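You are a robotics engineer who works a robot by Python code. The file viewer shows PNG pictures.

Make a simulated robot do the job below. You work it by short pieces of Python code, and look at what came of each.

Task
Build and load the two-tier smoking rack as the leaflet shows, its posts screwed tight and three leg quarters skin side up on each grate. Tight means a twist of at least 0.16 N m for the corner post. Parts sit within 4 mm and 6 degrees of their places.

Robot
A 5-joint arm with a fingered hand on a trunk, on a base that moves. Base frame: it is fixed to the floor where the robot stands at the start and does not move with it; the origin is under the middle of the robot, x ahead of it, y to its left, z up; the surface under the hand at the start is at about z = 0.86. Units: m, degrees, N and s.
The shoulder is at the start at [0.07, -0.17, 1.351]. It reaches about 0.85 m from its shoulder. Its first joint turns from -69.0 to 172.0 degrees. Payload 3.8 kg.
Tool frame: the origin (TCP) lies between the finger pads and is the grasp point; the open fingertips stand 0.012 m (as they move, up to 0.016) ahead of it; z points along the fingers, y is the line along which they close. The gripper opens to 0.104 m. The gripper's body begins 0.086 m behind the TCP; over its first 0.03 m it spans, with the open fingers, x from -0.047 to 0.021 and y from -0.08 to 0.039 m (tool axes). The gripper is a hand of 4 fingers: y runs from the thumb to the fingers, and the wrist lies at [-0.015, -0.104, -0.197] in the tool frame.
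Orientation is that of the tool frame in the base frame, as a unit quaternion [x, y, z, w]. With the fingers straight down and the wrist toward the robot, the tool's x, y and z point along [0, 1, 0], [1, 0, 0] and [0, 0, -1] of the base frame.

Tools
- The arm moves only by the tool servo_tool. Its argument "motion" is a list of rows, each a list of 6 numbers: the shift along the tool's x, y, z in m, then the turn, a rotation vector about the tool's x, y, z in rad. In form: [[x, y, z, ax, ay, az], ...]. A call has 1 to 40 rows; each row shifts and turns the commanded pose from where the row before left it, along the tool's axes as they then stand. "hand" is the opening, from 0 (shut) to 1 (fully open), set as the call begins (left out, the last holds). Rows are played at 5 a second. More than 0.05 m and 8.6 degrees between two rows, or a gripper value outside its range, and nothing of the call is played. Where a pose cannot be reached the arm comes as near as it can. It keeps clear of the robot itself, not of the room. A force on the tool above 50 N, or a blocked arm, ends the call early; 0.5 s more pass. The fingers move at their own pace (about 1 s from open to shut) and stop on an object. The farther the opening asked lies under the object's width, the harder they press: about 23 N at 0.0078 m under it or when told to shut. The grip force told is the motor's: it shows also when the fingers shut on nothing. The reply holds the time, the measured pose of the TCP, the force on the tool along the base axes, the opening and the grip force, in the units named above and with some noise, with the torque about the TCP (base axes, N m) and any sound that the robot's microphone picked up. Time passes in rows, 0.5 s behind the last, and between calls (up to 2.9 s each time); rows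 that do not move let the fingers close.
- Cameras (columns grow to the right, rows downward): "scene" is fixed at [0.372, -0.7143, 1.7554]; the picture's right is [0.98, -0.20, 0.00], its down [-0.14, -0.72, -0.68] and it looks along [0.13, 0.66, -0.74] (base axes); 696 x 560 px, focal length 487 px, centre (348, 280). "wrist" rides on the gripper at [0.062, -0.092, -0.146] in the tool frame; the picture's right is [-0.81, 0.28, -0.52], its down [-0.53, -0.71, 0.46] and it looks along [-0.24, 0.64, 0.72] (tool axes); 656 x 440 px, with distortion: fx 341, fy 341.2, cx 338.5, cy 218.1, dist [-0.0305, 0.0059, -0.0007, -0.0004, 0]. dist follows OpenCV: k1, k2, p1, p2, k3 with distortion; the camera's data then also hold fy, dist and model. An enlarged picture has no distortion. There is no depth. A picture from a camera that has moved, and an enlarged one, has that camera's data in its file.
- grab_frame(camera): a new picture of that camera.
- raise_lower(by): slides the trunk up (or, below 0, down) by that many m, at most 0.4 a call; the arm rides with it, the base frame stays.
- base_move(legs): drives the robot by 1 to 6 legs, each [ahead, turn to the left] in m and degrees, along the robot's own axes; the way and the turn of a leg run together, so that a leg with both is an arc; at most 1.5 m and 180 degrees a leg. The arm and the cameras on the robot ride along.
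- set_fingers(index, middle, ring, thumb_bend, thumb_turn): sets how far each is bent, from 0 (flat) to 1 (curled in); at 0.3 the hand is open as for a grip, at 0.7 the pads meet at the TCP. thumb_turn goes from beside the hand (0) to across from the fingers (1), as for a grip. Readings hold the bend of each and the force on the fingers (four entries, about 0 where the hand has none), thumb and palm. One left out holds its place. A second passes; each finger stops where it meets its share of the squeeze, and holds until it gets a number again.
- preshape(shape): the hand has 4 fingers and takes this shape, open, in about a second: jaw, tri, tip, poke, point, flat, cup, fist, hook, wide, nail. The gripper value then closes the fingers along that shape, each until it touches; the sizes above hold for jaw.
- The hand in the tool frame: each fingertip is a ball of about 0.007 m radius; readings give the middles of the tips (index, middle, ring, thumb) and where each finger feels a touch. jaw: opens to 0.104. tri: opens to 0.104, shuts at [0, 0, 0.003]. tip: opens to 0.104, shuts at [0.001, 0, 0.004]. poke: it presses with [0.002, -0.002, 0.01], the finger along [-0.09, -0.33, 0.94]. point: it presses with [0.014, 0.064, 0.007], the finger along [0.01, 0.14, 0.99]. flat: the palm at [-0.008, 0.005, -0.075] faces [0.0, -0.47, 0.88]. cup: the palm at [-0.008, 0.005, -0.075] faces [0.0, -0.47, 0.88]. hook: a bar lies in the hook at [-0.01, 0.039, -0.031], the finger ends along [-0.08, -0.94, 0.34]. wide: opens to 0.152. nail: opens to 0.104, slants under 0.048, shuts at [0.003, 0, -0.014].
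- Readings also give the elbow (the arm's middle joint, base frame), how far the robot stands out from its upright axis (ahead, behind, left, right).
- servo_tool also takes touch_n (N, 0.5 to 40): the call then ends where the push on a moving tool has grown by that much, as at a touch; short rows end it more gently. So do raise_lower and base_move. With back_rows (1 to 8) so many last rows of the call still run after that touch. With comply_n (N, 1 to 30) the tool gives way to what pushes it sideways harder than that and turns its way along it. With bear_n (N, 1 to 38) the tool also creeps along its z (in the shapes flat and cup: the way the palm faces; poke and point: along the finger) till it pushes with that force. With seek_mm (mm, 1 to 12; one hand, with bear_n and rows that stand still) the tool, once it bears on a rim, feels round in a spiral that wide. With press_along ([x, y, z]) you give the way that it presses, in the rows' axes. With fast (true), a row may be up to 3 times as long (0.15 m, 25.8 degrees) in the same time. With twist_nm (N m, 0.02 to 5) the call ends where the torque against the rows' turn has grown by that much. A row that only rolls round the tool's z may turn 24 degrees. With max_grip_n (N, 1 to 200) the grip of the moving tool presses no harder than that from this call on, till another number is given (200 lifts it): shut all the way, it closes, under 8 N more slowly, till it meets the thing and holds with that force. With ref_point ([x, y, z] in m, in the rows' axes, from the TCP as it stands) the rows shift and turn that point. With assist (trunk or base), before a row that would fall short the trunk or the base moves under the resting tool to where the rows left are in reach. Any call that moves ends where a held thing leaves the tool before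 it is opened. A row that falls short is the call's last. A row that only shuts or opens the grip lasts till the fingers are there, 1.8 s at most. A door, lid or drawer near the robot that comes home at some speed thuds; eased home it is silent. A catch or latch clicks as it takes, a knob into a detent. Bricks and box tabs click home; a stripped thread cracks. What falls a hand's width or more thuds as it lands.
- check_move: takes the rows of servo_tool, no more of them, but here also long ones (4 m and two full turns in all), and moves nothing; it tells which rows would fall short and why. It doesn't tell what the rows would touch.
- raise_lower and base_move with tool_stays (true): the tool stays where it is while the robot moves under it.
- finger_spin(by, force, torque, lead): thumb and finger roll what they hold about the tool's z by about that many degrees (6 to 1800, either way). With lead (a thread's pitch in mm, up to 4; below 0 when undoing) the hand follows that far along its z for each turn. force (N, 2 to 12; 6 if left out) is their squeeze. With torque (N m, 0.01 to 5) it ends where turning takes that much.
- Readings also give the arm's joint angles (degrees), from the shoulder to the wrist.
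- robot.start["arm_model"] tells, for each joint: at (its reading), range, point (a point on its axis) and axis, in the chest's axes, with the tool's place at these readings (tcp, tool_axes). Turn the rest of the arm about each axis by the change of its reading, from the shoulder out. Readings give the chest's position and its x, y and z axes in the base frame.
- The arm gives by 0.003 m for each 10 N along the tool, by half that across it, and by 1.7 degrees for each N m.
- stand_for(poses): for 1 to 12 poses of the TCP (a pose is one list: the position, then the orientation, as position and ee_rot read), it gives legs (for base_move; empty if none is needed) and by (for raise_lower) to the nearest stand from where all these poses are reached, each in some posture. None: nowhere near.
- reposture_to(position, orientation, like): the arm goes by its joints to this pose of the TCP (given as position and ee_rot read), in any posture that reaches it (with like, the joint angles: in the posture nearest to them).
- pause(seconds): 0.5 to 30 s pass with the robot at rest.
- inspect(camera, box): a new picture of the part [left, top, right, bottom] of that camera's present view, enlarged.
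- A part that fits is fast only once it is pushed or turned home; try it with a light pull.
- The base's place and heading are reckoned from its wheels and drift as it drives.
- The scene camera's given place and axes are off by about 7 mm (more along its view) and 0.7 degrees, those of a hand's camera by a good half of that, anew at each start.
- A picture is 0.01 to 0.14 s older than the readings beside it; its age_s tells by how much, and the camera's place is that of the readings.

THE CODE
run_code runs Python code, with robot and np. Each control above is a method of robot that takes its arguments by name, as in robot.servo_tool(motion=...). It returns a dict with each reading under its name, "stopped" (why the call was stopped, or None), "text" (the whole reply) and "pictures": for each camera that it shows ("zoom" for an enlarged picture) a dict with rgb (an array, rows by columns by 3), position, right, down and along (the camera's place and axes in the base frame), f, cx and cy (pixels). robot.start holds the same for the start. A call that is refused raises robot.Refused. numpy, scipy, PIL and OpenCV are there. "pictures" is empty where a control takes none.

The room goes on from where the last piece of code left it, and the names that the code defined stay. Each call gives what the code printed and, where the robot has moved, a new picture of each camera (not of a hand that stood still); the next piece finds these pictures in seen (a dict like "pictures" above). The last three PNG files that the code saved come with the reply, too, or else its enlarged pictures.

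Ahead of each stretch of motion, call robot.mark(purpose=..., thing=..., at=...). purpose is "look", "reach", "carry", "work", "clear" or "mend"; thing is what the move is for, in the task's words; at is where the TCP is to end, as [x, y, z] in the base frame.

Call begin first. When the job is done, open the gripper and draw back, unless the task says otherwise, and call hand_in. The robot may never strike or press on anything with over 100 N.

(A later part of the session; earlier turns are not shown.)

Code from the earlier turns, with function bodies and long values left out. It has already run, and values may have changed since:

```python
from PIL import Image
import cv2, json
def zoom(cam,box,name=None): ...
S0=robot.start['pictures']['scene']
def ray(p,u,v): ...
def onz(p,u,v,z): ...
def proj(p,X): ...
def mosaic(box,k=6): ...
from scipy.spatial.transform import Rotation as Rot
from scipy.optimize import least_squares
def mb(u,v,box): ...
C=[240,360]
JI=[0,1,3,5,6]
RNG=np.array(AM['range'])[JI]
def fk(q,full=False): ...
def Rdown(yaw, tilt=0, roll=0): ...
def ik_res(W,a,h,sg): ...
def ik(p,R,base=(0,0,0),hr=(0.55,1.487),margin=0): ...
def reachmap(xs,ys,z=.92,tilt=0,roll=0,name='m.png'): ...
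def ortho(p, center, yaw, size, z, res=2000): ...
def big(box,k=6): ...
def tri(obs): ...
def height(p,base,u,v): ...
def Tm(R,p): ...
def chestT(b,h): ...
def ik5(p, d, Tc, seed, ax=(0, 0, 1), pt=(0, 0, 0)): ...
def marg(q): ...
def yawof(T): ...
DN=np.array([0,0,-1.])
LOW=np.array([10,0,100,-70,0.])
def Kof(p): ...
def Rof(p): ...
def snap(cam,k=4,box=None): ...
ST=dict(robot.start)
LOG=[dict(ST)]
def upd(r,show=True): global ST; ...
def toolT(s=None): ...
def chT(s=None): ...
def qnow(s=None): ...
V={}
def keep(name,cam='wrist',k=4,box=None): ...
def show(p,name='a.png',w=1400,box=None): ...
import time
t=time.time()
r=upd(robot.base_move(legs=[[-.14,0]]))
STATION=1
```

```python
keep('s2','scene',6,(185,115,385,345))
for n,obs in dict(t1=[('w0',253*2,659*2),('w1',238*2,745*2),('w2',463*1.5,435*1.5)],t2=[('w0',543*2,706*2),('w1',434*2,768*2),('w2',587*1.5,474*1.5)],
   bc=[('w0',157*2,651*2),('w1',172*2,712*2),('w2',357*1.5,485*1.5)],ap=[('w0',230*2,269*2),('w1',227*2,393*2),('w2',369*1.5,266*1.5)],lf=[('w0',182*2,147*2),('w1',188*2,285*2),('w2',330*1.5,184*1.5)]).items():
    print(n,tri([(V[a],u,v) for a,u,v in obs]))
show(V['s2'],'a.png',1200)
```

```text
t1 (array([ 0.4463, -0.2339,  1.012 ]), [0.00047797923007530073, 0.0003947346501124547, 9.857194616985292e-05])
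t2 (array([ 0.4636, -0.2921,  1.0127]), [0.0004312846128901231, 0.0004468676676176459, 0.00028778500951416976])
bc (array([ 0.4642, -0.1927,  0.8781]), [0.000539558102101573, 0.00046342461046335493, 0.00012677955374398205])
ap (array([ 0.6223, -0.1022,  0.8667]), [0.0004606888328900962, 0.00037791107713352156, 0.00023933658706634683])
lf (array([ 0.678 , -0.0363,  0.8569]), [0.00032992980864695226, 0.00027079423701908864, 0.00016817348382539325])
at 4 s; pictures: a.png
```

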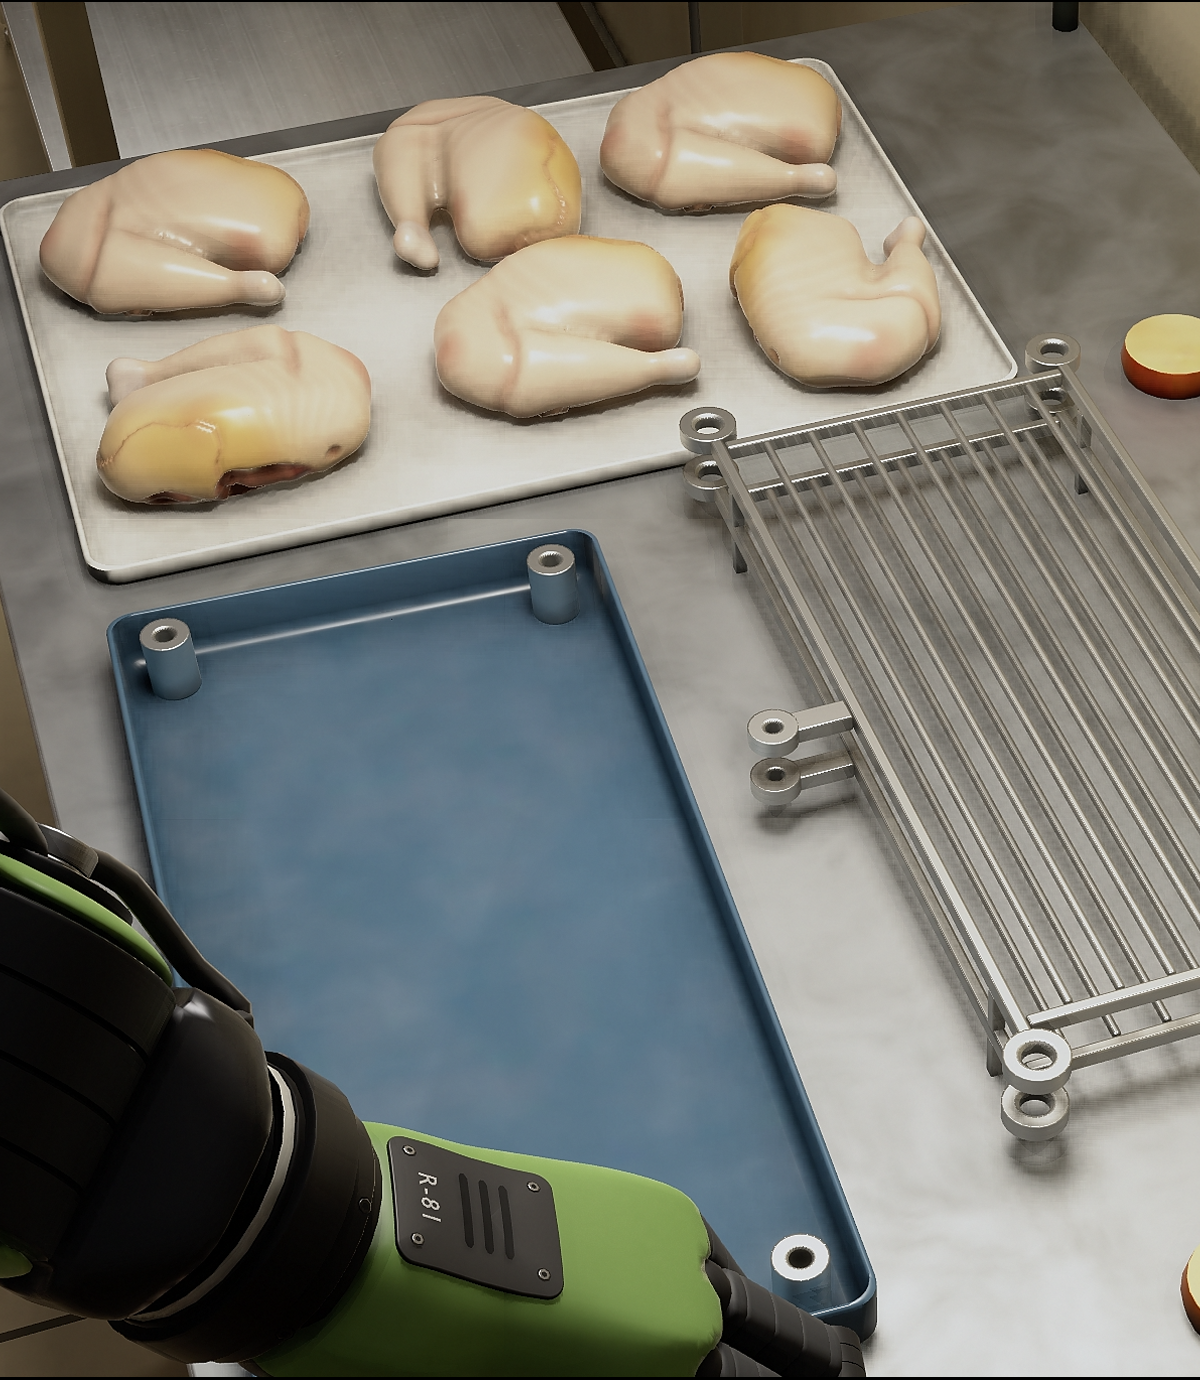

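```python
def rel(Ta,Tb):
    D=np.linalg.inv(Ta)@Tb; return np.r_[D[:3,3],Rot.from_matrix(D[:3,:3]).as_rotvec()]
def rows_from(Ts): return [rel(Ts[i],Ts[i+1]).tolist() for i in range(len(Ts)-1)]
def fitq(T,Tc,seed):
    def f(q):
        r=rel(Tc@fk(q),T); return np.r_[r[:3],.3*r[3:]]
    s=least_squares(f,seed,method='lm',x_scale=50.); return s.x,s.fun
def resample(Q,Tc,step=.035,ang=6.5,dq=12,ease=True):
    # Q: dense joint path -> evenly timed joint waypoints with soft start and end
    Q=np.array(Q); Ts=[Tc@fk(q) for q in Q]; c=[0]
    for i in range(len(Q)-1):
        r=rel(Ts[i],Ts[i+1]); c.append(c[-1]+max(np.linalg.norm(r[:3])/step,np.degrees(np.linalg.norm(r[3:]))/ang,np.abs(Q[i+1]-Q[i]).max()/dq)+1e-9)
    c=np.array(c); n=max(1,int(np.ceil(c[-1]+(1 if ease else 0)-1e-6)))
    w=np.ones(n)
    if ease and n>2: w[0]=.55; w[-1]=.45
    t=np.r_[0,np.cumsum(w)]/w.sum()*c[-1]
    return np.stack([np.interp(t,c,Q[:,j]) for j in range(5)],1)
def curve(pts,n=60,rad=.03):
    pts=np.array(pts,float); out=[pts[0]]
    for i in range(1,len(pts)-1):
        a,b,c=pts[i-1:i+2]; la,lc=np.linalg.norm(a-b),np.linalg.norm(c-b); r=min(rad,la*.5,lc*.5)
        A_,C_=b+(a-b)/la*r,b+(c-b)/lc*r
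        for t in np.linspace(0,1,8): out.append((1-t)**2*A_+2*t*(1-t)*b+t*t*C_)
    out.append(pts[-1]); out=np.array(out); d=np.r_[0,np.cumsum(np.linalg.norm(np.diff(out,axis=0),axis=1)+1e-12)]
    t=np.linspace(0,d[-1],n); return np.stack([np.interp(t,d,out[:,j]) for j in range(3)],1)
def jpath(qa,qb,Tc,via=(),n=50,wdown=0.,rad=.03):
    pa,pb=(Tc@fk(qa))[:3,3],(Tc@fk(qb))[:3,3]; P=curve([pa,*via,pb],n,rad); Q=[]; q=np.array(qa,float)
    for s,p in zip(np.linspace(0,1,n),P):
        qi=qa+(qb-qa)*s
        def f(q):
            T=Tc@fk(q); lim=np.maximum(0,RNG[:,0]+4-q)+np.maximum(0,q-RNG[:,1]+4)
            return np.r_[(T[:3,3]-p)*3000,(q-qi),lim*10*np.sin(np.pi*s),wdown*np.sin(np.pi*s)*57*T[:2,2]]
        q=least_squares(f,q,method='lm').x; Q.append(q)
    return np.array(Q)
Tc=chT(); qa=qnow()
qb,e=ik5(np.array([.446,-.234,1.065]),DN,Tc,LOW); print(qb,e)
Q=resample(jpath(qa,qb,Tc,via=[(.44,-.30,1.15)],rad=.06),Tc)
for q in Q:
    T,pts=fk(q,True); T=Tc@T; print(q.round(0),T[:3,3].round(3),T[:3,2].round(2),round(yawof(T)),(Tc[:3,:3]@pts[2]+Tc[:3,3]).round(2))
rows=rows_from([Tc@fk(q) for q in Q]); print(robot.check_move(motion=rows)['text'])
```

```text
[ 20.9744   8.8932  96.0362 -81.15    13.8514] 4.665696864948709e-16
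[-53. 140. 115. -25. 140.] [ 0.362 -0.313  1.139] [ 0. -0. -1.] 0 [ 0.15 -0.39  1.59]
[-53. 142. 115. -26. 138.] [ 0.365 -0.313  1.14 ] [ 0.01 -0.04 -1.  ] 2 [ 0.16 -0.38  1.6 ]
[-54. 144. 114. -26. 135.] [ 0.374 -0.312  1.142] [ 0.02 -0.12 -0.99] 7 [ 0.17 -0.37  1.6 ]
[-54. 147. 111. -23. 141.] [ 0.392 -0.312  1.147] [ 0.02 -0.08 -1.  ] 4 [ 0.17 -0.36  1.6 ]
[-55. 147. 109. -23. 148.] [ 0.401 -0.312  1.15 ] [ 0.02 -0.02 -1.  ] -2 [ 0.18 -0.36  1.6 ]
[-55. 147. 108. -22. 155.] [ 0.409 -0.311  1.151] [ 0.03  0.04 -1.  ] -7 [ 0.18 -0.35  1.6 ]
[-56. 148. 107. -22. 162.] [ 0.416 -0.309  1.15 ] [ 0.04  0.1  -0.99] -12 [ 0.18 -0.35  1.6 ]
[-58. 150. 105. -21. 168.] [ 0.423 -0.304  1.143] [ 0.04  0.14 -0.99] -16 [ 0.19 -0.34  1.59]
[-62. 156. 103. -23. 168.] [ 0.428 -0.288  1.12 ] [ 0.01  0.06 -1.  ] -12 [ 0.22 -0.31  1.58]
[-64. 159. 102. -24. 164.] [ 0.431 -0.282  1.113] [ 0.01 -0.   -1.  ] -7 [ 0.22 -0.29  1.58]
[-64. 160. 102. -24. 159.] [ 0.432 -0.279  1.11 ] [ 0.01 -0.07 -1.  ] -2 [ 0.23 -0.29  1.57]
[-65. 161. 102. -25. 154.] [ 0.433 -0.276  1.107] [ 0.01 -0.14 -0.99] 4 [ 0.23 -0.28  1.57]
[-65. 162. 102. -25. 149.] [ 0.434 -0.274  1.104] [ 0.02 -0.2  -0.98] 9 [ 0.23 -0.27  1.57]
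[-66. 164. 101. -26. 144.] [ 0.435 -0.272  1.102] [ 0.04 -0.27 -0.96] 14 [ 0.24 -0.27  1.57]
[-66. 165. 101. -26. 138.] [ 0.435 -0.271  1.101] [ 0.06 -0.33 -0.94] 19 [ 0.24 -0.26  1.57]
[-67. 165. 101. -26. 133.] [ 0.436 -0.27   1.099] [ 0.08 -0.38 -0.92] 24 [ 0.24 -0.26  1.57]
[-67. 166. 101. -27. 127.] [ 0.437 -0.269  1.098] [ 0.11 -0.43 -0.89] 28 [ 0.24 -0.25  1.56]
[-67. 166. 101. -26. 121.] [ 0.435 -0.272  1.098] [ 0.14 -0.48 -0.86] 33 [ 0.24 -0.25  1.56]
[-67. 166. 101. -26. 114.] [ 0.434 -0.276  1.097] [ 0.17 -0.52 -0.83] 38 [ 0.24 -0.25  1.56]
[-67. 166. 101. -25. 108.] [ 0.433 -0.28   1.097] [ 0.21 -0.56 -0.8 ] 42 [ 0.24 -0.25  1.56]
[-67. 166. 102. -25. 101.] [ 0.433 -0.284  1.097] [ 0.24 -0.59 -0.77] 47 [ 0.24 -0.25  1.56]
[-67. 166. 102. -24.  94.] [ 0.432 -0.287  1.098] [ 0.29 -0.61 -0.74] 52 [ 0.24 -0.25  1.56]
[-67. 166. 102. -24.  88.] [ 0.433 -0.289  1.098] [ 0.33 -0.63 -0.7 ] 56 [ 0.24 -0.25  1.56]
[-67. 166. 102. -23.  81.] [ 0.433 -0.292  1.099] [ 0.38 -0.64 -0.67] 61 [ 0.24 -0.25  1.56]
[-67. 166. 102. -23.  75.] [ 0.433 -0.294  1.099] [ 0.43 -0.64 -0.64] 66 [ 0.24 -0.26  1.56]
[-67. 165. 102. -22.  68.] [ 0.434 -0.295  1.1  ] [ 0.48 -0.63 -0.61] 71 [ 0.24 -0.26  1.56]
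[-67. 165. 102. -21.  62.] [ 0.435 -0.296  1.1  ] [ 0.53 -0.62 -0.58] 77 [ 0.24 -0.26  1.56]
[-67. 165. 102. -21.  55.] [ 0.436 -0.297  1.101] [ 0.58 -0.6  -0.55] 83 [ 0.24 -0.26  1.56]
[-67. 165. 102. -20.  49.] [ 0.437 -0.297  1.101] [ 0.63 -0.57 -0.53] 89 [ 0.24 -0.26  1.56]
[-67. 165. 102. -20.  42.] [ 0.439 -0.296  1.102] [ 0.67 -0.53 -0.51] 95 [ 0.24 -0.26  1.56]
[-68. 165. 102. -19.  36.] [ 0.44  -0.295  1.102] [ 0.72 -0.49 -0.49] 103 [ 0.24 -0.26  1.56]
[-68. 165. 102. -19.  29.] [ 0.441 -0.294  1.102] [ 0.76 -0.44 -0.48] 110 [ 0.24 -0.26  1.56]
[-68. 165. 102. -18.  23.] [ 0.442 -0.292  1.102] [ 0.79 -0.39 -0.47] 119 [ 0.24 -0.26  1.56]
[-68. 164. 102. -18.  16.] [ 0.442 -0.29   1.102] [ 0.82 -0.34 -0.46] 128 [ 0.24 -0.26  1.56]
[-68. 164. 102. -17.   9.] [ 0.443 -0.287  1.102] [ 0.85 -0.27 -0.46] 138 [ 0.24 -0.26  1.56]
[-68. 164. 102. -17.   3.] [ 0.443 -0.284  1.101] [ 0.86 -0.21 -0.46] 149 [ 0.24 -0.26  1.56]
[-68. 164. 102. -16.  -4.] [ 0.443 -0.281  1.1  ] [ 0.88 -0.14 -0.46] 160 [ 0.24 -0.26  1.56]
[-68. 164. 103. -16. -10.] [ 0.443 -0.277  1.099] [ 0.88 -0.07 -0.47] 171 [ 0.24 -0.26  1.56]
[-68. 164. 103. -15. -17.] [ 0.442 -0.273  1.098] [ 0.88 -0.   -0.48] -178 [ 0.24 -0.26  1.56]
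[-68. 164. 103. -15. -23.] [ 0.441 -0.269  1.097] [ 0.87  0.06 -0.49] -168 [ 0.24 -0.27  1.56]
[-68. 164. 103. -14. -30.] [ 0.439 -0.265  1.096] [ 0.85  0.13 -0.5 ] -158 [ 0.24 -0.27  1.56]
[-69. 164. 103. -15. -30.] [ 0.439 -0.26   1.093] [ 0.85  0.14 -0.5 ] -156 [ 0.24 -0.26  1.55]
[-70. 167. 103. -19. -22.] [ 0.44  -0.256  1.088] [ 0.88  0.07 -0.47] -164 [ 0.25 -0.25  1.55]
[-71. 168. 104. -22. -14.] [ 0.442 -0.252  1.084] [ 0.9   0.   -0.43] -173 [ 0.25 -0.24  1.54]
[-73. 170. 104. -27.  -7.] [ 0.443 -0.249  1.081] [ 0.92 -0.07 -0.39] 177 [ 0.25 -0.23  1.53]
[-74. 171. 104. -32.   0.] [ 0.444 -0.245  1.077] [ 0.93 -0.13 -0.33] 164 [ 0.26 -0.22  1.52]
[-78. 173. 104. -41.   5.] [ 0.445 -0.239  1.07 ] [ 0.96 -0.16 -0.24] 152 [ 0.26 -0.21  1.5 ]
[-79. 174. 104. -44.   3.] [ 0.445 -0.236  1.067] [ 0.97 -0.13 -0.22] 157 [ 0.26 -0.21  1.5 ]
Traceback (most recent call last):
  File "code14", line 41, in <module>
    rows=rows_from([Tc@fk(q) for q in Q]); print(robot.check_move(motion=rows)['text'])
                                                 ~~~~~~~~~~~~~~~~^^^^^^^^^^^^^
Refused: the rows must be a list of 1 to 40 entries
at 4 s; pictures: none, as the robot has not moved
```

```python
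def optpath(qa,qb,Tc,zmin=None,n=15,wrot=.15,wdown=0.,extra=None):
    s=np.linspace(0,1,n)[:,None]
    def mk(x,s=s): x=x.reshape(3,5); return qa+(qb-qa)*s+np.sin(np.pi*s)*x[0]+np.sin(2*np.pi*s)*x[1]+np.sin(3*np.pi*s)*x[2]
    def f(x):
        Q=mk(x); Ts=[Tc@fk(q) for q in Q]; r=[]
        for i in range(n-1):
            d=rel(Ts[i],Ts[i+1]); r+=list(d[:3])+list(wrot*d[3:])+list((Q[i+1]-Q[i])*.0015)
        for i in range(1,n-1):
            r+=list(.02*(np.maximum(0,RNG[:,0]+4-Q[i])+np.maximum(0,Q[i]-RNG[:,1]+4)))
            if zmin is not None: r.append(3*max(0,(zmin(Ts[i][:3,3],s[i,0]) if callable(zmin) else zmin)-Ts[i][2,3]))
            r+=list(wdown*Ts[i][:2,2])
            if extra: r+=list(extra(Ts[i],s[i,0]))
        return np.array(r)
    x=least_squares(f,np.zeros(15),x_scale=10.,max_nfev=40).x
    return mk(x,np.linspace(0,1,60)[:,None])
def pp(Q,Tc):
    for q in Q:
        T,pts=fk(q,True); T=Tc@T; print(q.round(0),T[:3,3].round(3),T[:3,2].round(2),round(yawof(T)),(Tc[:3,:3]@pts[2]+Tc[:3,3]).round(2))
Q=resample(optpath(qa,qb,Tc,zmin=lambda p,s:1.10-.035*max(0,(s-.8)/.2),wdown=.02),Tc); pp(Q,Tc)
rows=rows_from([Tc@fk(q) for q in Q]); print(robot.check_move(motion=rows)['text'])
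```

```text
[-53. 140. 115. -25. 140.] [ 0.362 -0.313  1.139] [ 0. -0. -1.] 0 [ 0.15 -0.39  1.59]
[-50. 134. 117. -26. 135.] [ 0.352 -0.323  1.145] [ 0.04  0.02 -1.  ] 0 [ 0.13 -0.42  1.59]
[-46. 122. 121. -29. 125.] [ 0.337 -0.332  1.153] [ 0.1   0.05 -0.99] -1 [ 0.08 -0.46  1.57]
[-42. 111. 123. -30. 115.] [ 0.326 -0.336  1.156] [ 0.18  0.08 -0.98] -2 [ 0.03 -0.49  1.53]
[-38. 100. 125. -32. 106.] [ 0.319 -0.338  1.156] [ 0.25  0.1  -0.96] -3 [-0.01 -0.5   1.49]
[-34.  88. 126. -34.  96.] [ 0.316 -0.338  1.154] [ 0.33  0.11 -0.94] -5 [-0.05 -0.51  1.44]
[-30.  77. 127. -37.  86.] [ 0.317 -0.337  1.149] [ 0.39  0.1  -0.91] -8 [-0.09 -0.5   1.38]
[-26.  66. 127. -40.  76.] [ 0.321 -0.334  1.143] [ 0.45  0.07 -0.89] -11 [-0.11 -0.48  1.32]
[-21.  54. 127. -44.  66.] [ 0.329 -0.328  1.135] [ 0.48  0.04 -0.88] -14 [-0.12 -0.45  1.27]
[-15.  43. 126. -50.  54.] [ 0.341 -0.318  1.127] [ 0.48 -0.   -0.88] -17 [-0.11 -0.4   1.21]
[ -9.  32. 124. -57.  43.] [ 0.359 -0.303  1.118] [ 0.44 -0.03 -0.9 ] -19 [-0.09 -0.35  1.17]
[ -0.  23. 120. -66.  32.] [ 0.382 -0.285  1.107] [ 0.35 -0.04 -0.94] -20 [-0.04 -0.3   1.15]
[  7.  17. 114. -72.  25.] [ 0.404 -0.269  1.096] [ 0.25 -0.04 -0.97] -19 [-0.   -0.27  1.14]
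[ 13.  13. 107. -77.  20.] [ 0.423 -0.256  1.083] [ 0.14 -0.02 -0.99] -17 [ 0.03 -0.25  1.15]
[ 19.  10.  99. -80.  16.] [ 0.44  -0.241  1.07 ] [ 0.04 -0.01 -1.  ] -15 [ 0.06 -0.23  1.15]
[ 21.   9.  96. -81.  14.] [ 0.446 -0.234  1.065] [-0.  0. -1.] -14 [ 0.08 -0.22  1.16]
every row is in reach
fingertips at the last pose, as now bent (base frame): [[0.506, -0.242, 1.061], [0.502, -0.258, 1.06], [0.498, -0.275, 1.064], [0.391, -0.219, 1.062]]
at 4 s; pictures: scene, wrist
```

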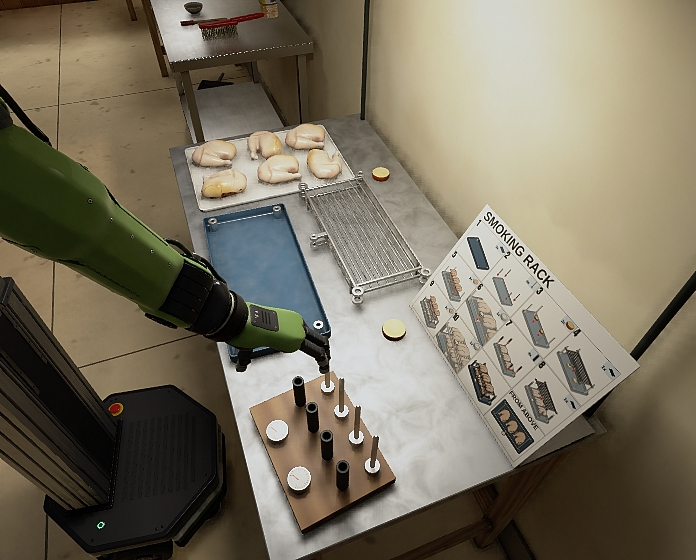

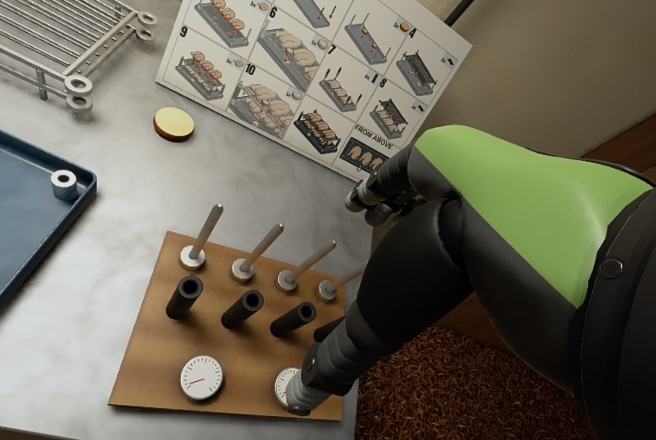

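```python
robot.mark(purpose='reach',thing='corner post',at=[.446,-.234,1.065])
r=upd(robot.preshape(shape='tip')); print(r['fingertips'])
r=upd(robot.servo_tool(motion=rows[:9],hand=.45)); print(Q[9],(Tc@fk(Q[9]))[:3,3])
keep('w3',k=3)
r=upd(robot.servo_tool(motion=rows[9:])); print(r['text']); print(Q[-1])
keep('w4',k=3); show(V['w3'],'a.png',1360); show(V['w4'],'b.png',1360)
```

```text
t 4.5 stop None p [0.3646, -0.313, 1.1384] yaw 0.0 zax [ 0.  0. -1.] F [-0.1, -0.8, 0.3] Tq [0.0, 0.04, -0.04] w 0.1031 g 0.2 q [-53.1, 140.0, 0.0, 115.3, 0.0, -25.3, 140.0] chest [-0.1401, -0.0008, 1.4618]
[[0.0006, 0.0589, 0.0033], [-0.009, -0.0032, -0.0454], [-0.026, -0.0078, -0.051], [-0.0003, -0.0586, 0.0016]]
t 6.8 stop None p [0.343, -0.3148, 1.1254] yaw -17.3 zax [ 0.473 -0.003 -0.881] F [-0.3, -0.7, 0.0] Tq [0.0, 0.01, -0.02] w 0.0461 g 0.2 q [-15.5, 42.9, 0.0, 126.3, 0.0, -50.0, 54.3] chest [-0.1403, 0.0009, 1.4625]
[-15.4999  43.0345 126.1105 -49.7858  54.4759] [ 0.3411 -0.3179  1.1267]
t 8.5 stop None p [0.4478, -0.2335, 1.065] yaw -14.5 zax [-0.006  0.001 -1.   ] F [1.2, -0.1, 0.4] Tq [-0.01, 0.02, -0.02] w 0.0461 g 0.0 q [21.3, 8.9, 0.0, 95.9, 0.0, -81.6, 13.9] chest [-0.1416, -0.0015, 1.4608]
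clock: 8.5
position: [0.4478, -0.2335, 1.065]
ee_rot: [0.791, 0.612, -0.002, -0.002]
force: [1.2, -0.1, 0.4]
wrist_torque: [-0.01, 0.02, -0.02]
width: 0.0461
grasp_force: 0.0
shape: tip
bend: [0.52, 0.93, 0.95, 0.53, 1.0]
finger forces: [0.1, 0.1, 0.0, 0.0, 0.0, 0.0]
fingertips: [[-0.0001, 0.0296, 0.0043], [-0.0089, -0.0043, -0.047], [-0.0254, -0.0075, -0.0547], [-0.0006, -0.0311, 0.0026]]
joint angles: [21.3, 8.9, 0.0, 95.9, 0.0, -81.6, 13.9]
elbow: [0.0799, -0.2213, 1.1584]
joints allow a turn about the tool's z of: [0.0, 0.0]
trunk travel left (down, up): [-0.914, 0.026]
robot x, y, heading: [-0.1409, 0.0022, -0.0]
stands out: [0.642, 0.272, 0.309, 0.309]
chest position: [-0.1416, -0.0015, 1.4608]
chest axes: [[1.0, 0.0, 0.0001], [0.0, 1.0, 0.0002], [-0.0001, -0.0002, 1.0]]
[ 20.9744   8.8932  96.0362 -81.15    13.8514]
at 8 s; pictures: scene, wrist, a.png, b.png
```

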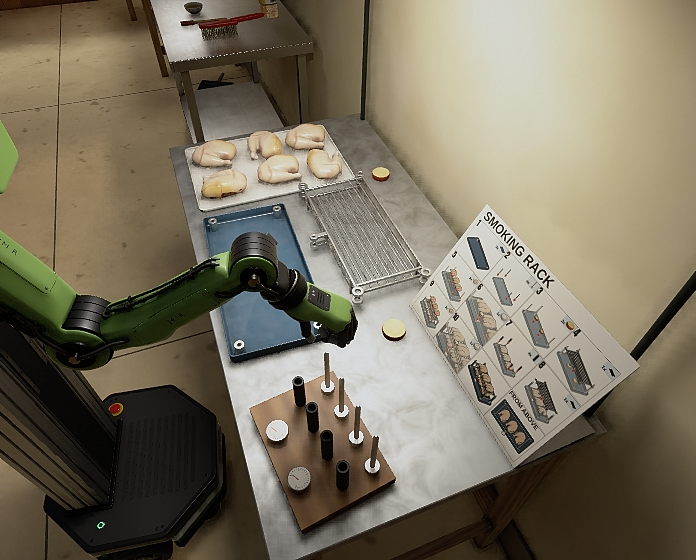

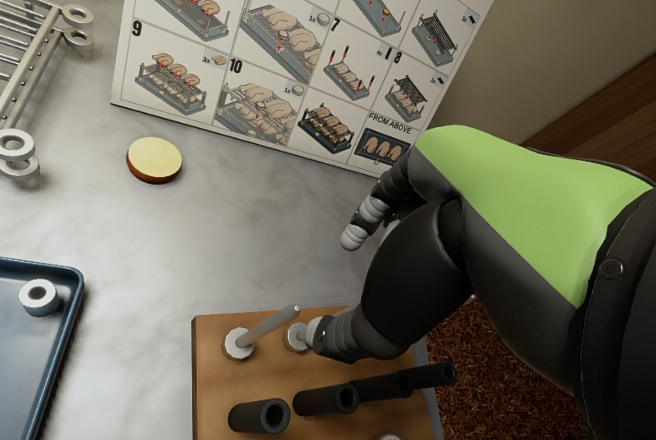

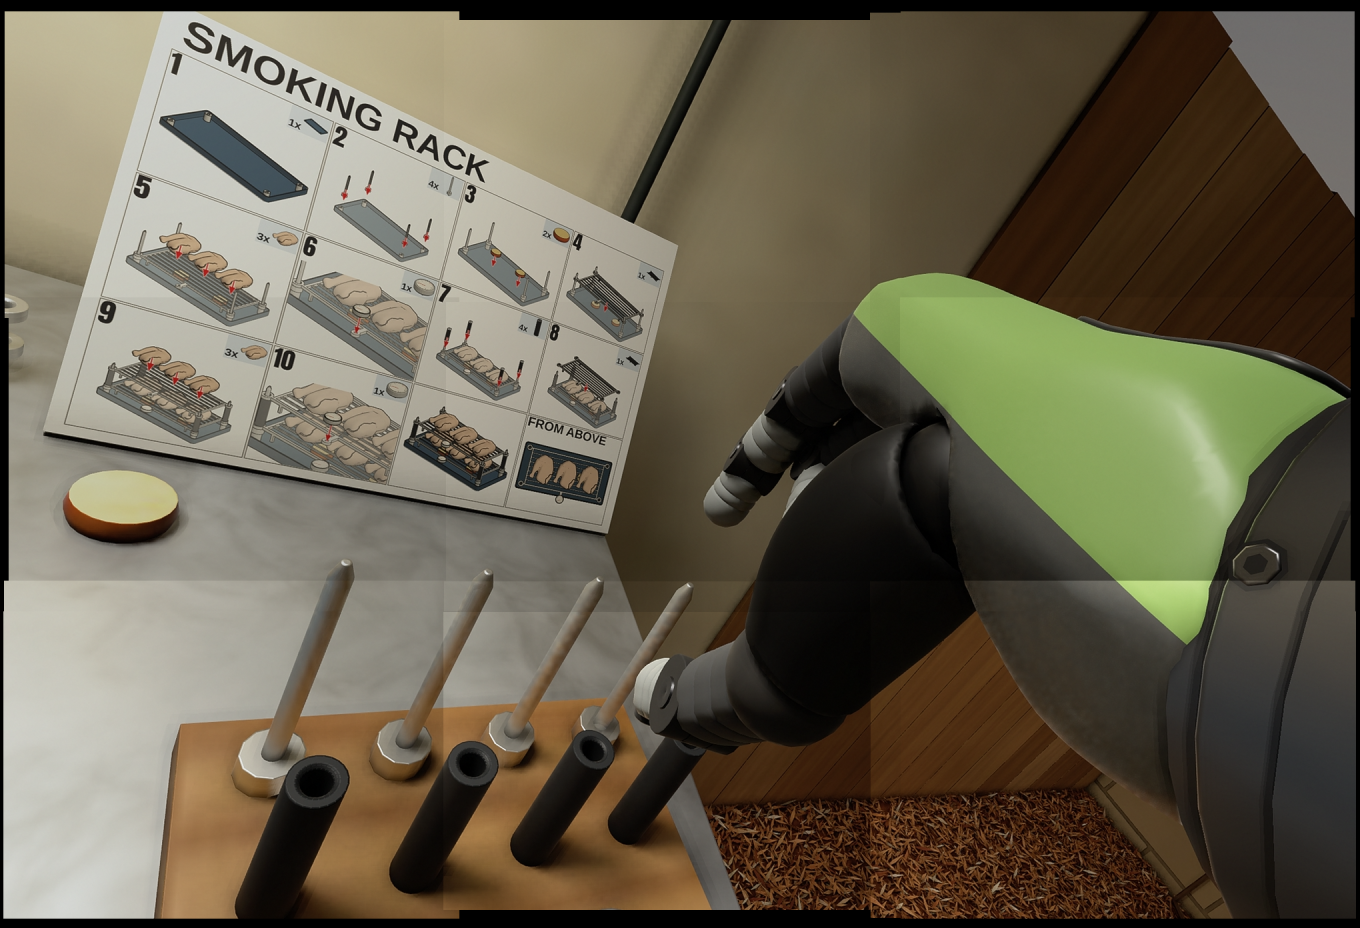

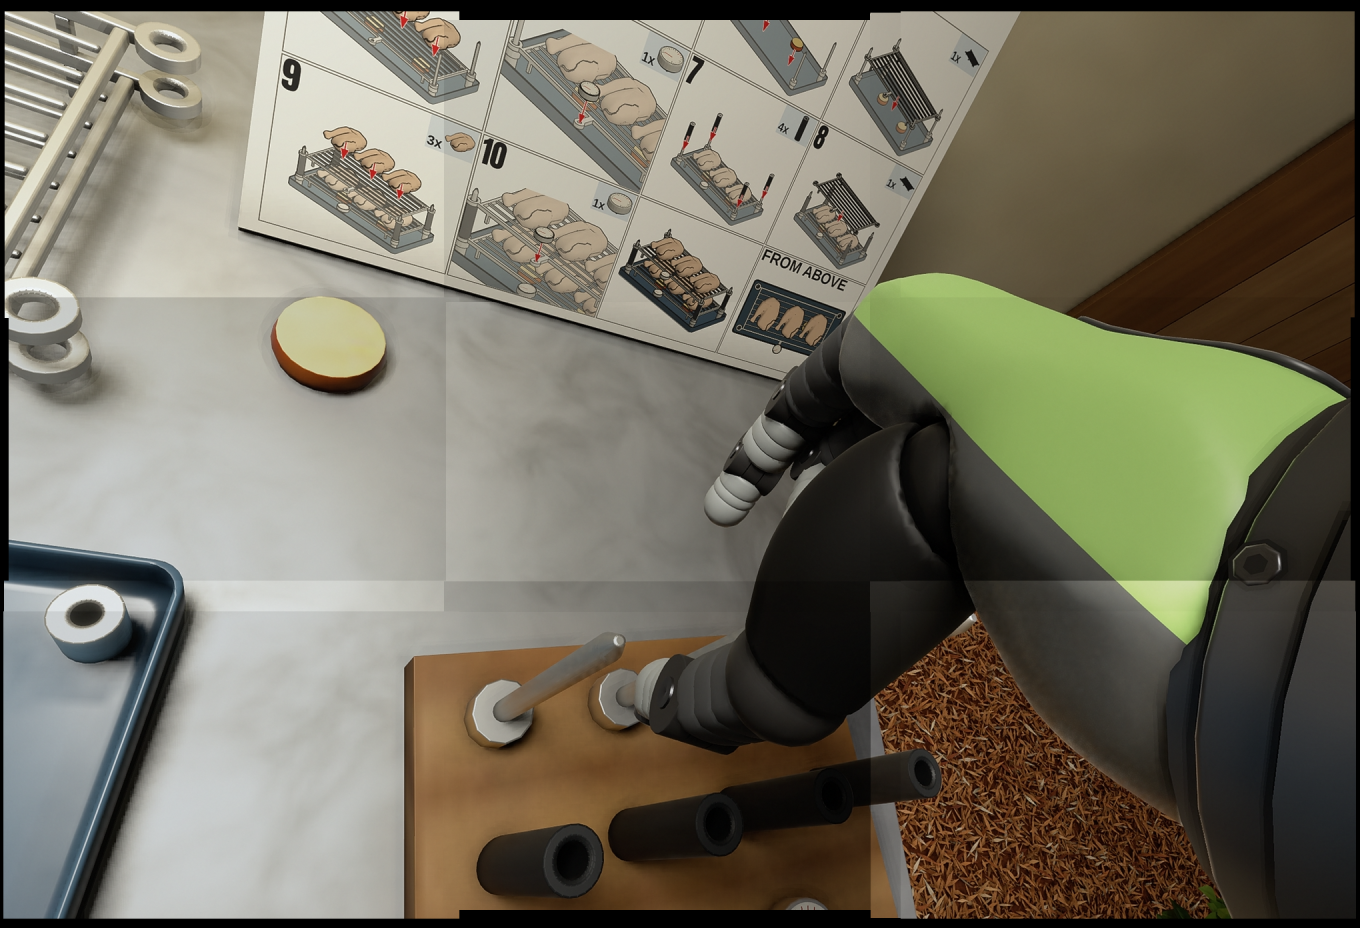

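```python
from scipy.ndimage import map_coordinates, gaussian_filter
from scipy.sparse import lil_matrix
def camT(p): 
    return Tm(Rot.from_matrix(Rof(p).T).as_matrix(),p['position'])
def withT(p,T):
    d=dict(p); d.update(position=T[:3,3].copy(),right=T[:3,0].copy(),down=T[:3,1].copy(),along=T[:3,2].copy()); return d
def dT(x): return Tm(Rot.from_rotvec(x[3:6]).as_matrix(),x[:3])
MOUNT0=np.mean([np.linalg.inv(toolT(V[n]['st']))@camT(V[n]) for n in V if n[0]=='w'],0); MOUNT0[:3,:3]=Rot.from_matrix(MOUNT0[:3,:3]).as_matrix(); print(MOUNT0)
CAL=dict(scene=np.zeros(6),mount=np.zeros(6),st={0:np.zeros(3)},view={})
def stT(s,c=(0.4,0.1)):
    R=Rot.from_euler('z',s[2]).as_matrix(); c=np.array([*c,0]); return Tm(R,c-R@c+[s[0],s[1],0])
def getst(k,cal=None):
    cal=cal or CAL
    while k not in cal['st']: k-=1
    return cal['st'][k]
def toolW(n,cal=None):
    cal=cal or CAL; p=V[n]
    return stT(getst(p['station'],cal))@camT(p)@np.linalg.inv(MOUNT0)@dT(cal['view'].get(n,np.zeros(6)))
def cam(n,cal=None):
    cal=cal or CAL; p=V[n]
    if p['cam']=='scene': return withT(p,camT(p)@dT(cal['scene']))
    return withT(p,toolW(n,cal)@MOUNT0@dT(cal['mount']))
OBS={}; LM={}
def addobs(view,name,u,v,sig=.15):
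    k=V[view]['f']/(487.1 if V[view]['cam']=='scene' else 341.)
    OBS[(view,name)]=(float(u),float(v),sig*k)
CONS=[]
def ba(verbose=True):
    views=sorted({v for v,_ in OBS}); wv=[v for v in views if V[v]['cam']=='wrist']
    sts=sorted({V[v]['station'] for v in wv}-{1}); names=sorted({n for _,n in OBS})
    for n in names:
        if n not in LM: LM[n]=tri([(cam(v),*OBS[(v,m)][:2]) for v,m in OBS if m==n])[0]
    x0=np.r_[CAL['scene'],CAL['mount'],np.ravel([getst(s) for s in sts]),np.ravel([CAL['view'].get(v,np.zeros(6)) for v in wv]),np.ravel([LM[n] for n in names])]
    byv={v:[n for n in names if (v,n) in OBS] for v in views}
    def un(x):
        i=12; c=dict(scene=x[:6],mount=x[6:12],st={1:np.zeros(3)},view={})
        for s in sts: c['st'][s]=x[i:i+3]; i+=3
        for v in wv: c['view'][v]=x[i:i+6]; i+=6
        return c,dict(zip(names,x[i:].reshape(-1,3)))
    def f(x,det=False):
        c,L_=un(x); r=[c['scene']/np.r_[[.012]*3,[.012]*3],c['mount']/np.r_[[.004]*3,[.007]*3]]
        for s in sts: r.append((c['st'][s]-getst(s-1 if s>0 else 1,c))/(np.array([.01,.01,.02]) if s>0 else np.array([.002,.001,.002])))
        for v in wv: r.append(c['view'][v]/np.r_[[.0008]*3,[.0015]*3])
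        D={}
        for v in views:
            o=np.array([OBS[(v,n)] for n in byv[v]]); e=(proj(cam(v,c),np.array([L_[n] for n in byv[v]]))-o[:,:2])/o[:,2:]
            D[v]=e; e=e.ravel(); r.append(e/(1+(e/3)**2)**.25)
        for cn in CONS: r.append(np.atleast_1d(cn(L_)))
        return D if det else np.concatenate(r)
    s=least_squares(f,x0,x_scale=.001,max_nfev=25,method='lm') if False else None
    x=x0.copy()
    for it in range(8):
        r0=f(x); J=np.stack([(f(x+np.eye(len(x))[i]*1e-6)-r0)/1e-6 for i in range(len(x))],1)
        Hs=J.T@J+np.eye(len(x))*1.; dx=-np.linalg.solve(Hs,J.T@r0); x=x+dx
        if np.abs(dx).max()<3e-5: break
    c,L_=un(x); CAL.update(c); LM.update(L_); sd=np.sqrt(np.diag(np.linalg.inv(Hs)))
    if verbose:
        print('scene',c['scene']*1e3,'\nmount',c['mount']*1e3,'sd',sd[6:12]*1e3); print({k:(v*1e3).round(1) for k,v in c['st'].items()})
        for v,e in f(x,True).items():
            en=np.linalg.norm(e,axis=1); print(v,len(e),'rms %.2f'%np.sqrt((en**2).mean()),[(n,round(a,1)) for n,a in zip(byv[v],en) if a>3.5],(c['view'][v]*1e3).round(1) if v in c['view'] else '')
# leaflet plane
cs=np.float32([[487,204],[640,366],[515,467],[408,305]]); 
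c3={1:(678,245),2:(608,531),3:(44,430)}
P={i:tri([(S0,*cs[i]),(V['w3'],c3[i][0]*1.5,c3[i][1]*1.5)])[0] for i in c3}; P[0]=P[1]+P[3]-P[2]; print(P)
def leafH(n):
    if V[n]['cam']=='scene': uv=proj(V[n],np.array([onz(S0,*c,.9) for c in cs]))
    else:
        uv3=np.float32([[172,-8],c3[1],c3[2],c3[3]])*1.5
        if n=='w3': uv=uv3
        else: uv=proj(V[n],np.array([LP[i] for i in range(4)]))
    return cv2.getPerspectiveTransform(np.float32([[0,0],[1000,0],[1000,800],[0,800]]),np.float32(uv))
LP={3:tri([(V['w0'],182*2,147*2),(V['w2'],330*1.5,184*1.5),(V['w3'],44*1.5,430*1.5)])[0],2:tri([(V['w1'],744*2,517*2),(V['w3'],608*1.5,531*1.5)])[0],1:tri([(V['w1'],970*2,189*2),(V['w2'],972*1.5,112*1.5),(V['w3'],678*1.5,245*1.5)])[0]}; LP[0]=LP[1]+LP[3]-LP[2]; print(LP)
def rect(n,H): return cv2.cvtColor(cv2.warpPerspective(V[n]['rgb'],H,(1000,800),flags=cv2.WARP_INVERSE_MAP|cv2.INTER_CUBIC),cv2.COLOR_RGB2GRAY).astype(np.float32)
def bp(g): return gaussian_filter(g,1.5)-gaussian_filter(g,8)
REF=bp(rect('s0',leafH('s0')))
GRID=[(x,y) for x in (60,270,510,750,930) for y in (110,340,570,720)]
def match(G,x,y,s):
    t=REF[y-40:y+40,x-40:x+40]; Gp=np.pad(G,s); w=Gp[y-40:y+40+2*s,x-40:x+40+2*s]
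    m=cv2.matchTemplate(w,t,cv2.TM_CCOEFF_NORMED); i,j=np.unravel_index(m.argmax(),m.shape)
    if min(i,j)==0 or max(i,j)==2*s: return None
    dy=.5*(m[i-1,j]-m[i+1,j])/(m[i-1,j]-2*m[i,j]+m[i+1,j]); dx=.5*(m[i,j-1]-m[i,j+1])/(m[i,j-1]-2*m[i,j]+m[i,j+1])
    return x+j-s+dx,y+i-s+dy,m.max()
def leafobs(n):
    H=leafH(n)
    for s in (30,6):
        G=bp(rect(n,H)); ms=[(g,match(G,*g,s)) for g in GRID]; ms=[(g,m) for g,m in ms if m and m[2]>(.5 if s>6 else .8)]
        uv=cv2.perspectiveTransform(np.float32([[m[:2] for g,m in ms]]),H)[0]
        H2,inl=cv2.findHomography(np.float32([g for g,m in ms]),uv,cv2.RANSAC,4 if s>6 else 1.5); H=H2
    for (g,m),p,o in zip(ms,uv,inl.ravel()):
        if o: addobs(n,'L%d_%d'%g,*p,sig=.1)
    print(n,len(ms),inl.sum())
for n in ['s0','w0','w1','w2','w3','w4']: leafobs(n)
for nm in {n for _,n in OBS}:
    ks=[k for k in OBS if k[1]==nm]
    if len(ks)<3:
        for k in ks: del OBS[k]
ba()
```

```text
[[-0.8101 -0.5334 -0.2434  0.0613]
 [ 0.2758 -0.713   0.6446 -0.0922]
 [-0.5174  0.455   0.7247 -0.147 ]
 [ 0.      0.      0.      1.    ]]
{1: array([ 0.8768, -0.412 ,  1.131 ]), 2: array([ 0.7302, -0.4386,  0.8881]), 3: array([ 0.644 , -0.0501,  0.8945]), 0: array([ 0.7906, -0.0235,  1.1374])}
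{3: array([ 0.6644, -0.0455,  0.8727]), 2: array([ 0.7528, -0.4471,  0.8714]), 1: array([ 0.8929, -0.4166,  1.1265]), 0: array([ 0.8045, -0.0149,  1.1279])}
s0 20 20
w0 11 11
w1 15 15
w2 15 15
w3 20 20
w4 13 13
scene [ 10.5702  12.0366 -23.706    9.5581  -8.3113  -7.6783] 
mount [-0.6744  1.4124 -2.4567  2.3574 -1.9643  3.0474] sd [2.4752 2.3666 2.7368 3.2593 3.1589 3.9486]
{1: array([0., 0., 0.]), 0: array([-0.6,  0.1,  0.2])}
s0 17 rms 17.16 [('L270_340', np.float64(28.6)), ('L270_570', np.float64(22.4)), ('L270_720', np.float64(18.1)), ('L510_110', np.float64(25.5)), ('L510_340', np.float64(19.2)), ('L510_570', np.float64(13.4)), ('L510_720', np.float64(9.5)), ('L60_570', np.float64(30.0)), ('L60_720', np.float64(26.9)), ('L750_110', np.float64(15.0)), ('L750_340', np.float64(10.7)), ('L750_570', np.float64(5.6)), ('L930_110', np.float64(7.9)), ('L930_340', np.float64(4.0))] 
w0 11 rms 19.28 [('L270_570', np.float64(25.6)), ('L270_720', np.float64(24.3)), ('L510_340', np.float64(14.2)), ('L510_570', np.float64(9.2)), ('L510_720', np.float64(7.1)), ('L60_720', np.float64(49.7)), ('L750_340', np.float64(4.8))] [ 0.4 -0.1 -0.9 -1.3 -0.5 -0.4]
w1 15 rms 23.19 [('L270_340', np.float64(22.7)), ('L270_570', np.float64(28.5)), ('L270_720', np.float64(33.0)), ('L510_110', np.float64(10.9)), ('L510_340', np.float64(13.3)), ('L510_570', np.float64(18.8)), ('L510_720', np.float64(23.3)), ('L60_570', np.float64(40.7)), ('L60_720', np.float64(43.9)), ('L750_110', np.float64(5.4)), ('L750_340', np.float64(9.8)), ('L750_570', np.float64(13.6)), ('L750_720', np.float64(16.5)), ('L930_720', np.float64(16.7))] [-0.4 -0.  -0.  -0.2 -0.3  0.2]
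w2 15 rms 2.39 [('L60_570', np.float64(6.0)), ('L60_720', np.float64(5.1))] [ 0.3  0.3 -0.3  0.1  2.2  1.6]
w3 17 rms 13.35 [('L270_340', np.float64(15.6)), ('L270_570', np.float64(17.7)), ('L270_720', np.float64(19.4)), ('L510_110', np.float64(4.6)), ('L510_340', np.float64(8.9)), ('L510_570', np.float64(10.7)), ('L510_720', np.float64(11.5)), ('L60_570', np.float64(28.3)), ('L60_720', np.float64(28.6)), ('L750_570', np.float64(5.4)), ('L750_720', np.float64(8.6))] [ 0.  -0.3  0.3  0.5 -0.2 -1.6]
w4 13 rms 17.80 [('L270_570', np.float64(19.6)), ('L270_720', np.float64(21.5)), ('L510_340', np.float64(17.4)), ('L510_570', np.float64(20.4)), ('L510_720', np.float64(22.2)), ('L60_570', np.float64(15.3)), ('L60_720', np.float64(14.8)), ('L750_340', np.float64(15.1)), ('L750_570', np.float64(17.7)), ('L750_720', np.float64(20.3)), ('L930_110', np.float64(13.1)), ('L930_340', np.float64(13.7)), ('L930_570', np.float64(17.3))] [-0.4 -0.1  0.9  0.6 -1.   0.2]
at 8 s; pictures: none, as the robot has not moved
```

```python
def ba(verbose=True,its=10):
    views=sorted({v for v,_ in OBS}); wv=[v for v in views if V[v]['cam']=='wrist']
    sts=sorted({V[v]['station'] for v in wv}-{1}); names=sorted({n for _,n in OBS})
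    for n in names:
        if n not in LM: LM[n]=tri([(cam(v),*OBS[(v,m)][:2]) for v,m in OBS if m==n])[0]
    x0=np.r_[CAL['scene'],CAL['mount'],np.ravel([getst(s) for s in sts]),np.ravel([CAL['view'].get(v,np.zeros(6)) for v in wv]),np.ravel([LM[n] for n in names])]
    byv={v:[n for n in names if (v,n) in OBS] for v in views}; O={v:np.array([OBS[(v,n)] for n in byv[v]]) for v in views}
    Wg={v:np.ones((len(byv[v]),1)) for v in views}; L0=np.ravel([LM[n] for n in names])
    def un(x):
        i=12; c=dict(scene=x[:6],mount=x[6:12],st={1:np.zeros(3)},view={})
        for s in sts: c['st'][s]=x[i:i+3]; i+=3
        for v in wv: c['view'][v]=x[i:i+6]; i+=6
        return c,dict(zip(names,x[i:].reshape(-1,3)))
    def vres(v,c,L_): return (proj(cam(v,c),np.array([L_[n] for n in byv[v]]))-O[v][:,:2])/O[v][:,2:]
    def pri(x,c,L_):
        r=[c['scene']/np.r_[[.012]*3,[.012]*3],c['mount']/np.r_[[.004]*3,[.007]*3],(x[-len(L0):]-L0)/.3]
        for s in sts: r.append((c['st'][s]-getst(s-1 if s>0 else 1,c))/(np.array([.015,.015,.03]) if s>0 else np.array([.002,.001,.002])))
        for v in wv: r.append(c['view'][v]/np.r_[[.0008]*3,[.0015]*3])
        for cn in CONS: r.append(np.atleast_1d(cn(L_)))
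        return np.concatenate(r)
    x=x0.copy(); nx=len(x); lm0=nx-len(L0); ni={n:lm0+3*i for i,n in enumerate(names)}
    for it in range(its):
        c,L_=un(x); r0=pri(x,c,L_); J=np.zeros((len(r0),nx)); pert=[]
        for i in range(nx):
            y=x.copy(); y[i]+=1e-6; cc,LL=un(y); J[:,i]=(pri(y,cc,LL)-r0)/1e-6
            if i<lm0: pert.append(cc)
        Hs=J.T@J; g=J.T@r0
        for v in views:
            e=vres(v,c,L_); w=1/np.sqrt(1+(np.linalg.norm(e,axis=1,keepdims=True)/3)**2) if it>1 else np.ones((len(e),1))
            if V[v]['cam']=='scene': idx=list(range(6))
            else:
                idx=list(range(6,12))+[12+3*len(sts)+6*wv.index(v)+k for k in range(6)]
                if V[v]['station'] in sts: idx+=[12+3*sts.index(V[v]['station'])+k for k in range(3)]
            Jv=np.zeros((len(e),2,nx))
            for i in idx: Jv[:,:,i]=(vres(v,pert[i],L_)-e)/1e-6
            for k in range(3):
                d=(vres(v,c,{n:L_[n]+np.eye(3)[k]*1e-6 for n in byv[v]})-e)/1e-6
                for j,n in enumerate(byv[v]): Jv[j,:,ni[n]+k]=d[j]
            Jv=(Jv*w[:,:,None]).reshape(-1,nx); Hs+=Jv.T@Jv; g+=Jv.T@(e*w).ravel()
        dx=-np.linalg.solve(Hs,g); x=x+dx
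        if np.abs(dx).max()<3e-5 and it>2: break
    c,L_=un(x); CAL.update(c); LM.update(L_); sd=np.sqrt(np.diag(np.linalg.inv(Hs)))
    if verbose:
        print('scene',(c['scene']*1e3).round(1),'\nmount',(c['mount']*1e3).round(1),'sd',(sd[6:12]*1e3).round(1)); print({k:(v*1e3).round(1) for k,v in c['st'].items()})
        for v in (views if verbose is True else verbose):
            en=np.linalg.norm(vres(v,c,L_),axis=1); print(v,len(en),'rms %.2f'%np.sqrt((en**2).mean()),[(n,round(float(a),1)) for n,a in zip(byv[v],en) if a>3.5],(c['view'][v]*1e3).round(1) if v in c['view'] else '')
ba()
def fitcircle(p,X,r,search=.003,rtol=.12,pol=0,save=None):
    # horizontal circle near X seen in picture p -> centre on plane z, radius, score
    res=8000; half=r*1.35+search; n=int(2*half*res)
    g=np.arange(n)/res-half; xx,yy=np.meshgrid(g,g)
    uv=proj(p,np.c_[X[0]+xx.ravel(),X[1]+yy.ravel(),np.full(xx.size,X[2])]).reshape(n,n,2).astype(np.float32)
    im=cv2.remap(p['rgb'],uv[...,0],uv[...,1],cv2.INTER_CUBIC); f=np.sqrt(im.astype(np.float32)+4)
    gx=np.stack([gaussian_filter(f[...,c],1.6,order=(0,1)) for c in range(3)]); gy=np.stack([gaussian_filter(f[...,c],1.6,order=(1,0)) for c in range(3)])
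    gx,gy=gx.mean(0),gy.mean(0); th=np.linspace(0,2*np.pi,72,endpoint=False); cs_,sn=np.cos(th),np.sin(th)
    def sc(c):
        c=np.atleast_2d(c); a=(c[:,0:1]+c[:,2:3]*cs_+half)*res; b=(c[:,1:2]+c[:,2:3]*sn+half)*res
        d=map_coordinates(gx,[b,a],order=1)*cs_+map_coordinates(gy,[b,a],order=1)*sn
        d=np.abs(d) if pol==0 else np.maximum(0,-pol*d)
        return np.sqrt(np.minimum(d,1.0)).mean(1)
    s1=np.arange(-search,search+1e-9,.00025); C_=np.array(np.meshgrid(s1,s1,np.arange(r*(1-rtol),r*(1+rtol)+1e-9,.0002))).reshape(3,-1).T
    b=C_[sc(C_).argmax()]; s2=np.linspace(-.00025,.00025,9); C_=b+np.array(np.meshgrid(s2,s2,s2)).reshape(3,-1).T; s=sc(C_); b=C_[s.argmax()]
    vis=im.copy(); 
    for t in th[::2]: cv2.circle(vis,(int(round((b[0]+b[2]*np.cos(t)+half)*res)),int(round((b[1]+b[2]*np.sin(t)+half)*res))),1,(255,0,0),-1)
    return np.array([X[0]+b[0],X[1]+b[1],X[2]]),b[2],s.max(),cv2.resize(vis,(170,170),interpolation=cv2.INTER_AREA)
TILES=[]
def circ(view,name,r,X=None,uv=None,z=None,search=.003,rtol=.08,pol=0,sig=.15,add=True):
    p=cam(view)
    if uv is not None: X=onz(p,*uv,z if z is not None else LM[name][2])
    elif X is None: X=LM[name]
    c,rr,s,vis=fitcircle(p,np.array(X,float),r,search,rtol,pol)
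    if add:
        addobs(view,name,*proj(p,c)[0],sig=sig); LM.setdefault(name,c)
    cv2.putText(vis,f'{view} {name}',(2,12),0,.42,(0,255,0)); cv2.putText(vis,'%.1f %.2f'%(rr*1e3,s),(2,166),0,.42,(0,255,0)); TILES.append(vis); return c
def tiles(name='t.png',nc=8):
    T=TILES+[np.zeros((170,170,3),np.uint8)]*(-len(TILES)%nc if len(TILES)>nc else 0)
    Image.fromarray(np.vstack([np.hstack(T[i:i+nc]) for i in range(0,len(T),nc)])).save(name); TILES.clear()
def sc_(v,u,w): # scene full-res px -> px of stored view
    return proj(V[v],onz(S0,u,w,.9))[0]
for nm,obs in dict(tip1=[('w0',253*2,659*2),('w1',238*2,745*2),('w2',463*1.5,435*1.5)],sl1=[('w2',403*1.5,599*1.5),('w3',317*1.5,781*1.5),('w4',573*1.5,860*1.5)],
  col1=[('w0',238*2,753*2),('w2',406*1.5,537*1.5),('w4',503*1.5,711*1.5)],FR=[('w2',141*1.5,380*1.5),('w4',87*1.5,613*1.5),('s2',800,1257)],
  g3=[('w1',160*2,129*2),('w2',313*1.5,52*1.5),('w4',166*1.5,42*1.5)],g4=[('w2',171*1.5,186*1.5),('s2',1036,1055)],ap2=[('w0',230*2,269*2),('w1',227*2,393*2),('w2',369*1.5,266*1.5)],d1=[('w2',424*1.5,782*1.5),('s0',*sc_('s0',*mb(224,422,C)))]).items():
    print(nm,tri([(cam(a),u,v) for a,u,v in obs]))
```

```text
scene [  8.8   6.2 -11.8  -5.3   6.   -6.1] 
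mount [ 2.7  0.6 -1.9 -2.4 -4.   4.7] sd [2.4 2.3 2.6 3.  2.9 3.6]
{1: array([0., 0., 0.]), 0: array([-0.8,  0.3,  0.3])}
s0 17 rms 0.09 [] 
w0 11 rms 0.20 [] [ 0.3  0.3 -0.5 -0.4  0.3 -0.4]
w1 15 rms 0.17 [] [-0.1 -0.4 -0.2 -0.4 -0.1  0.1]
w2 15 rms 0.18 [] [ 0.   0.6 -0.2 -0.6  0.6  0.7]
w3 17 rms 0.20 [] [-0.  -0.3  0.1  0.6 -0.  -1.2]
w4 13 rms 0.19 [] [-0.2 -0.3  0.8  1.  -0.4  0.8]
tip1 (array([ 0.4435, -0.2349,  1.0174]), [0.00021190721362835513, 0.00014796672515765335, 0.00035878299681740844])
sl1 (array([ 0.3857, -0.252 ,  0.9642]), [0.00012121742704581192, 0.0002105431288641483, 9.392148516876412e-05])
col1 (array([ 0.4422, -0.2347,  0.8977]), [0.00017811272563216416, 0.0005953565433869694, 0.0005184693956354825])
FR (array([ 0.4485, -0.0791,  0.8968]), [0.0003332538785382178, 0.0003097960214131894, 0.0001454202041427033])
g3 (array([0.7212, 0.0123, 0.9192]), [8.793845794642194e-05, 0.0003969014232435862, 0.0003807302634148634])
g4 (array([ 0.55  , -0.0174,  0.9188]), [0.00019576058912006218, 0.00019576058911996628])
ap2 (array([ 0.6168, -0.1049,  0.8753]), [0.00033621959231673566, 6.364691271880565e-05, 0.00039378687780277516])
d1 (array([ 0.3346, -0.3085,  0.8976]), [0.0004415963396362054, 0.00044159633963624533])
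at 8 s; pictures: none, as the robot has not moved
```

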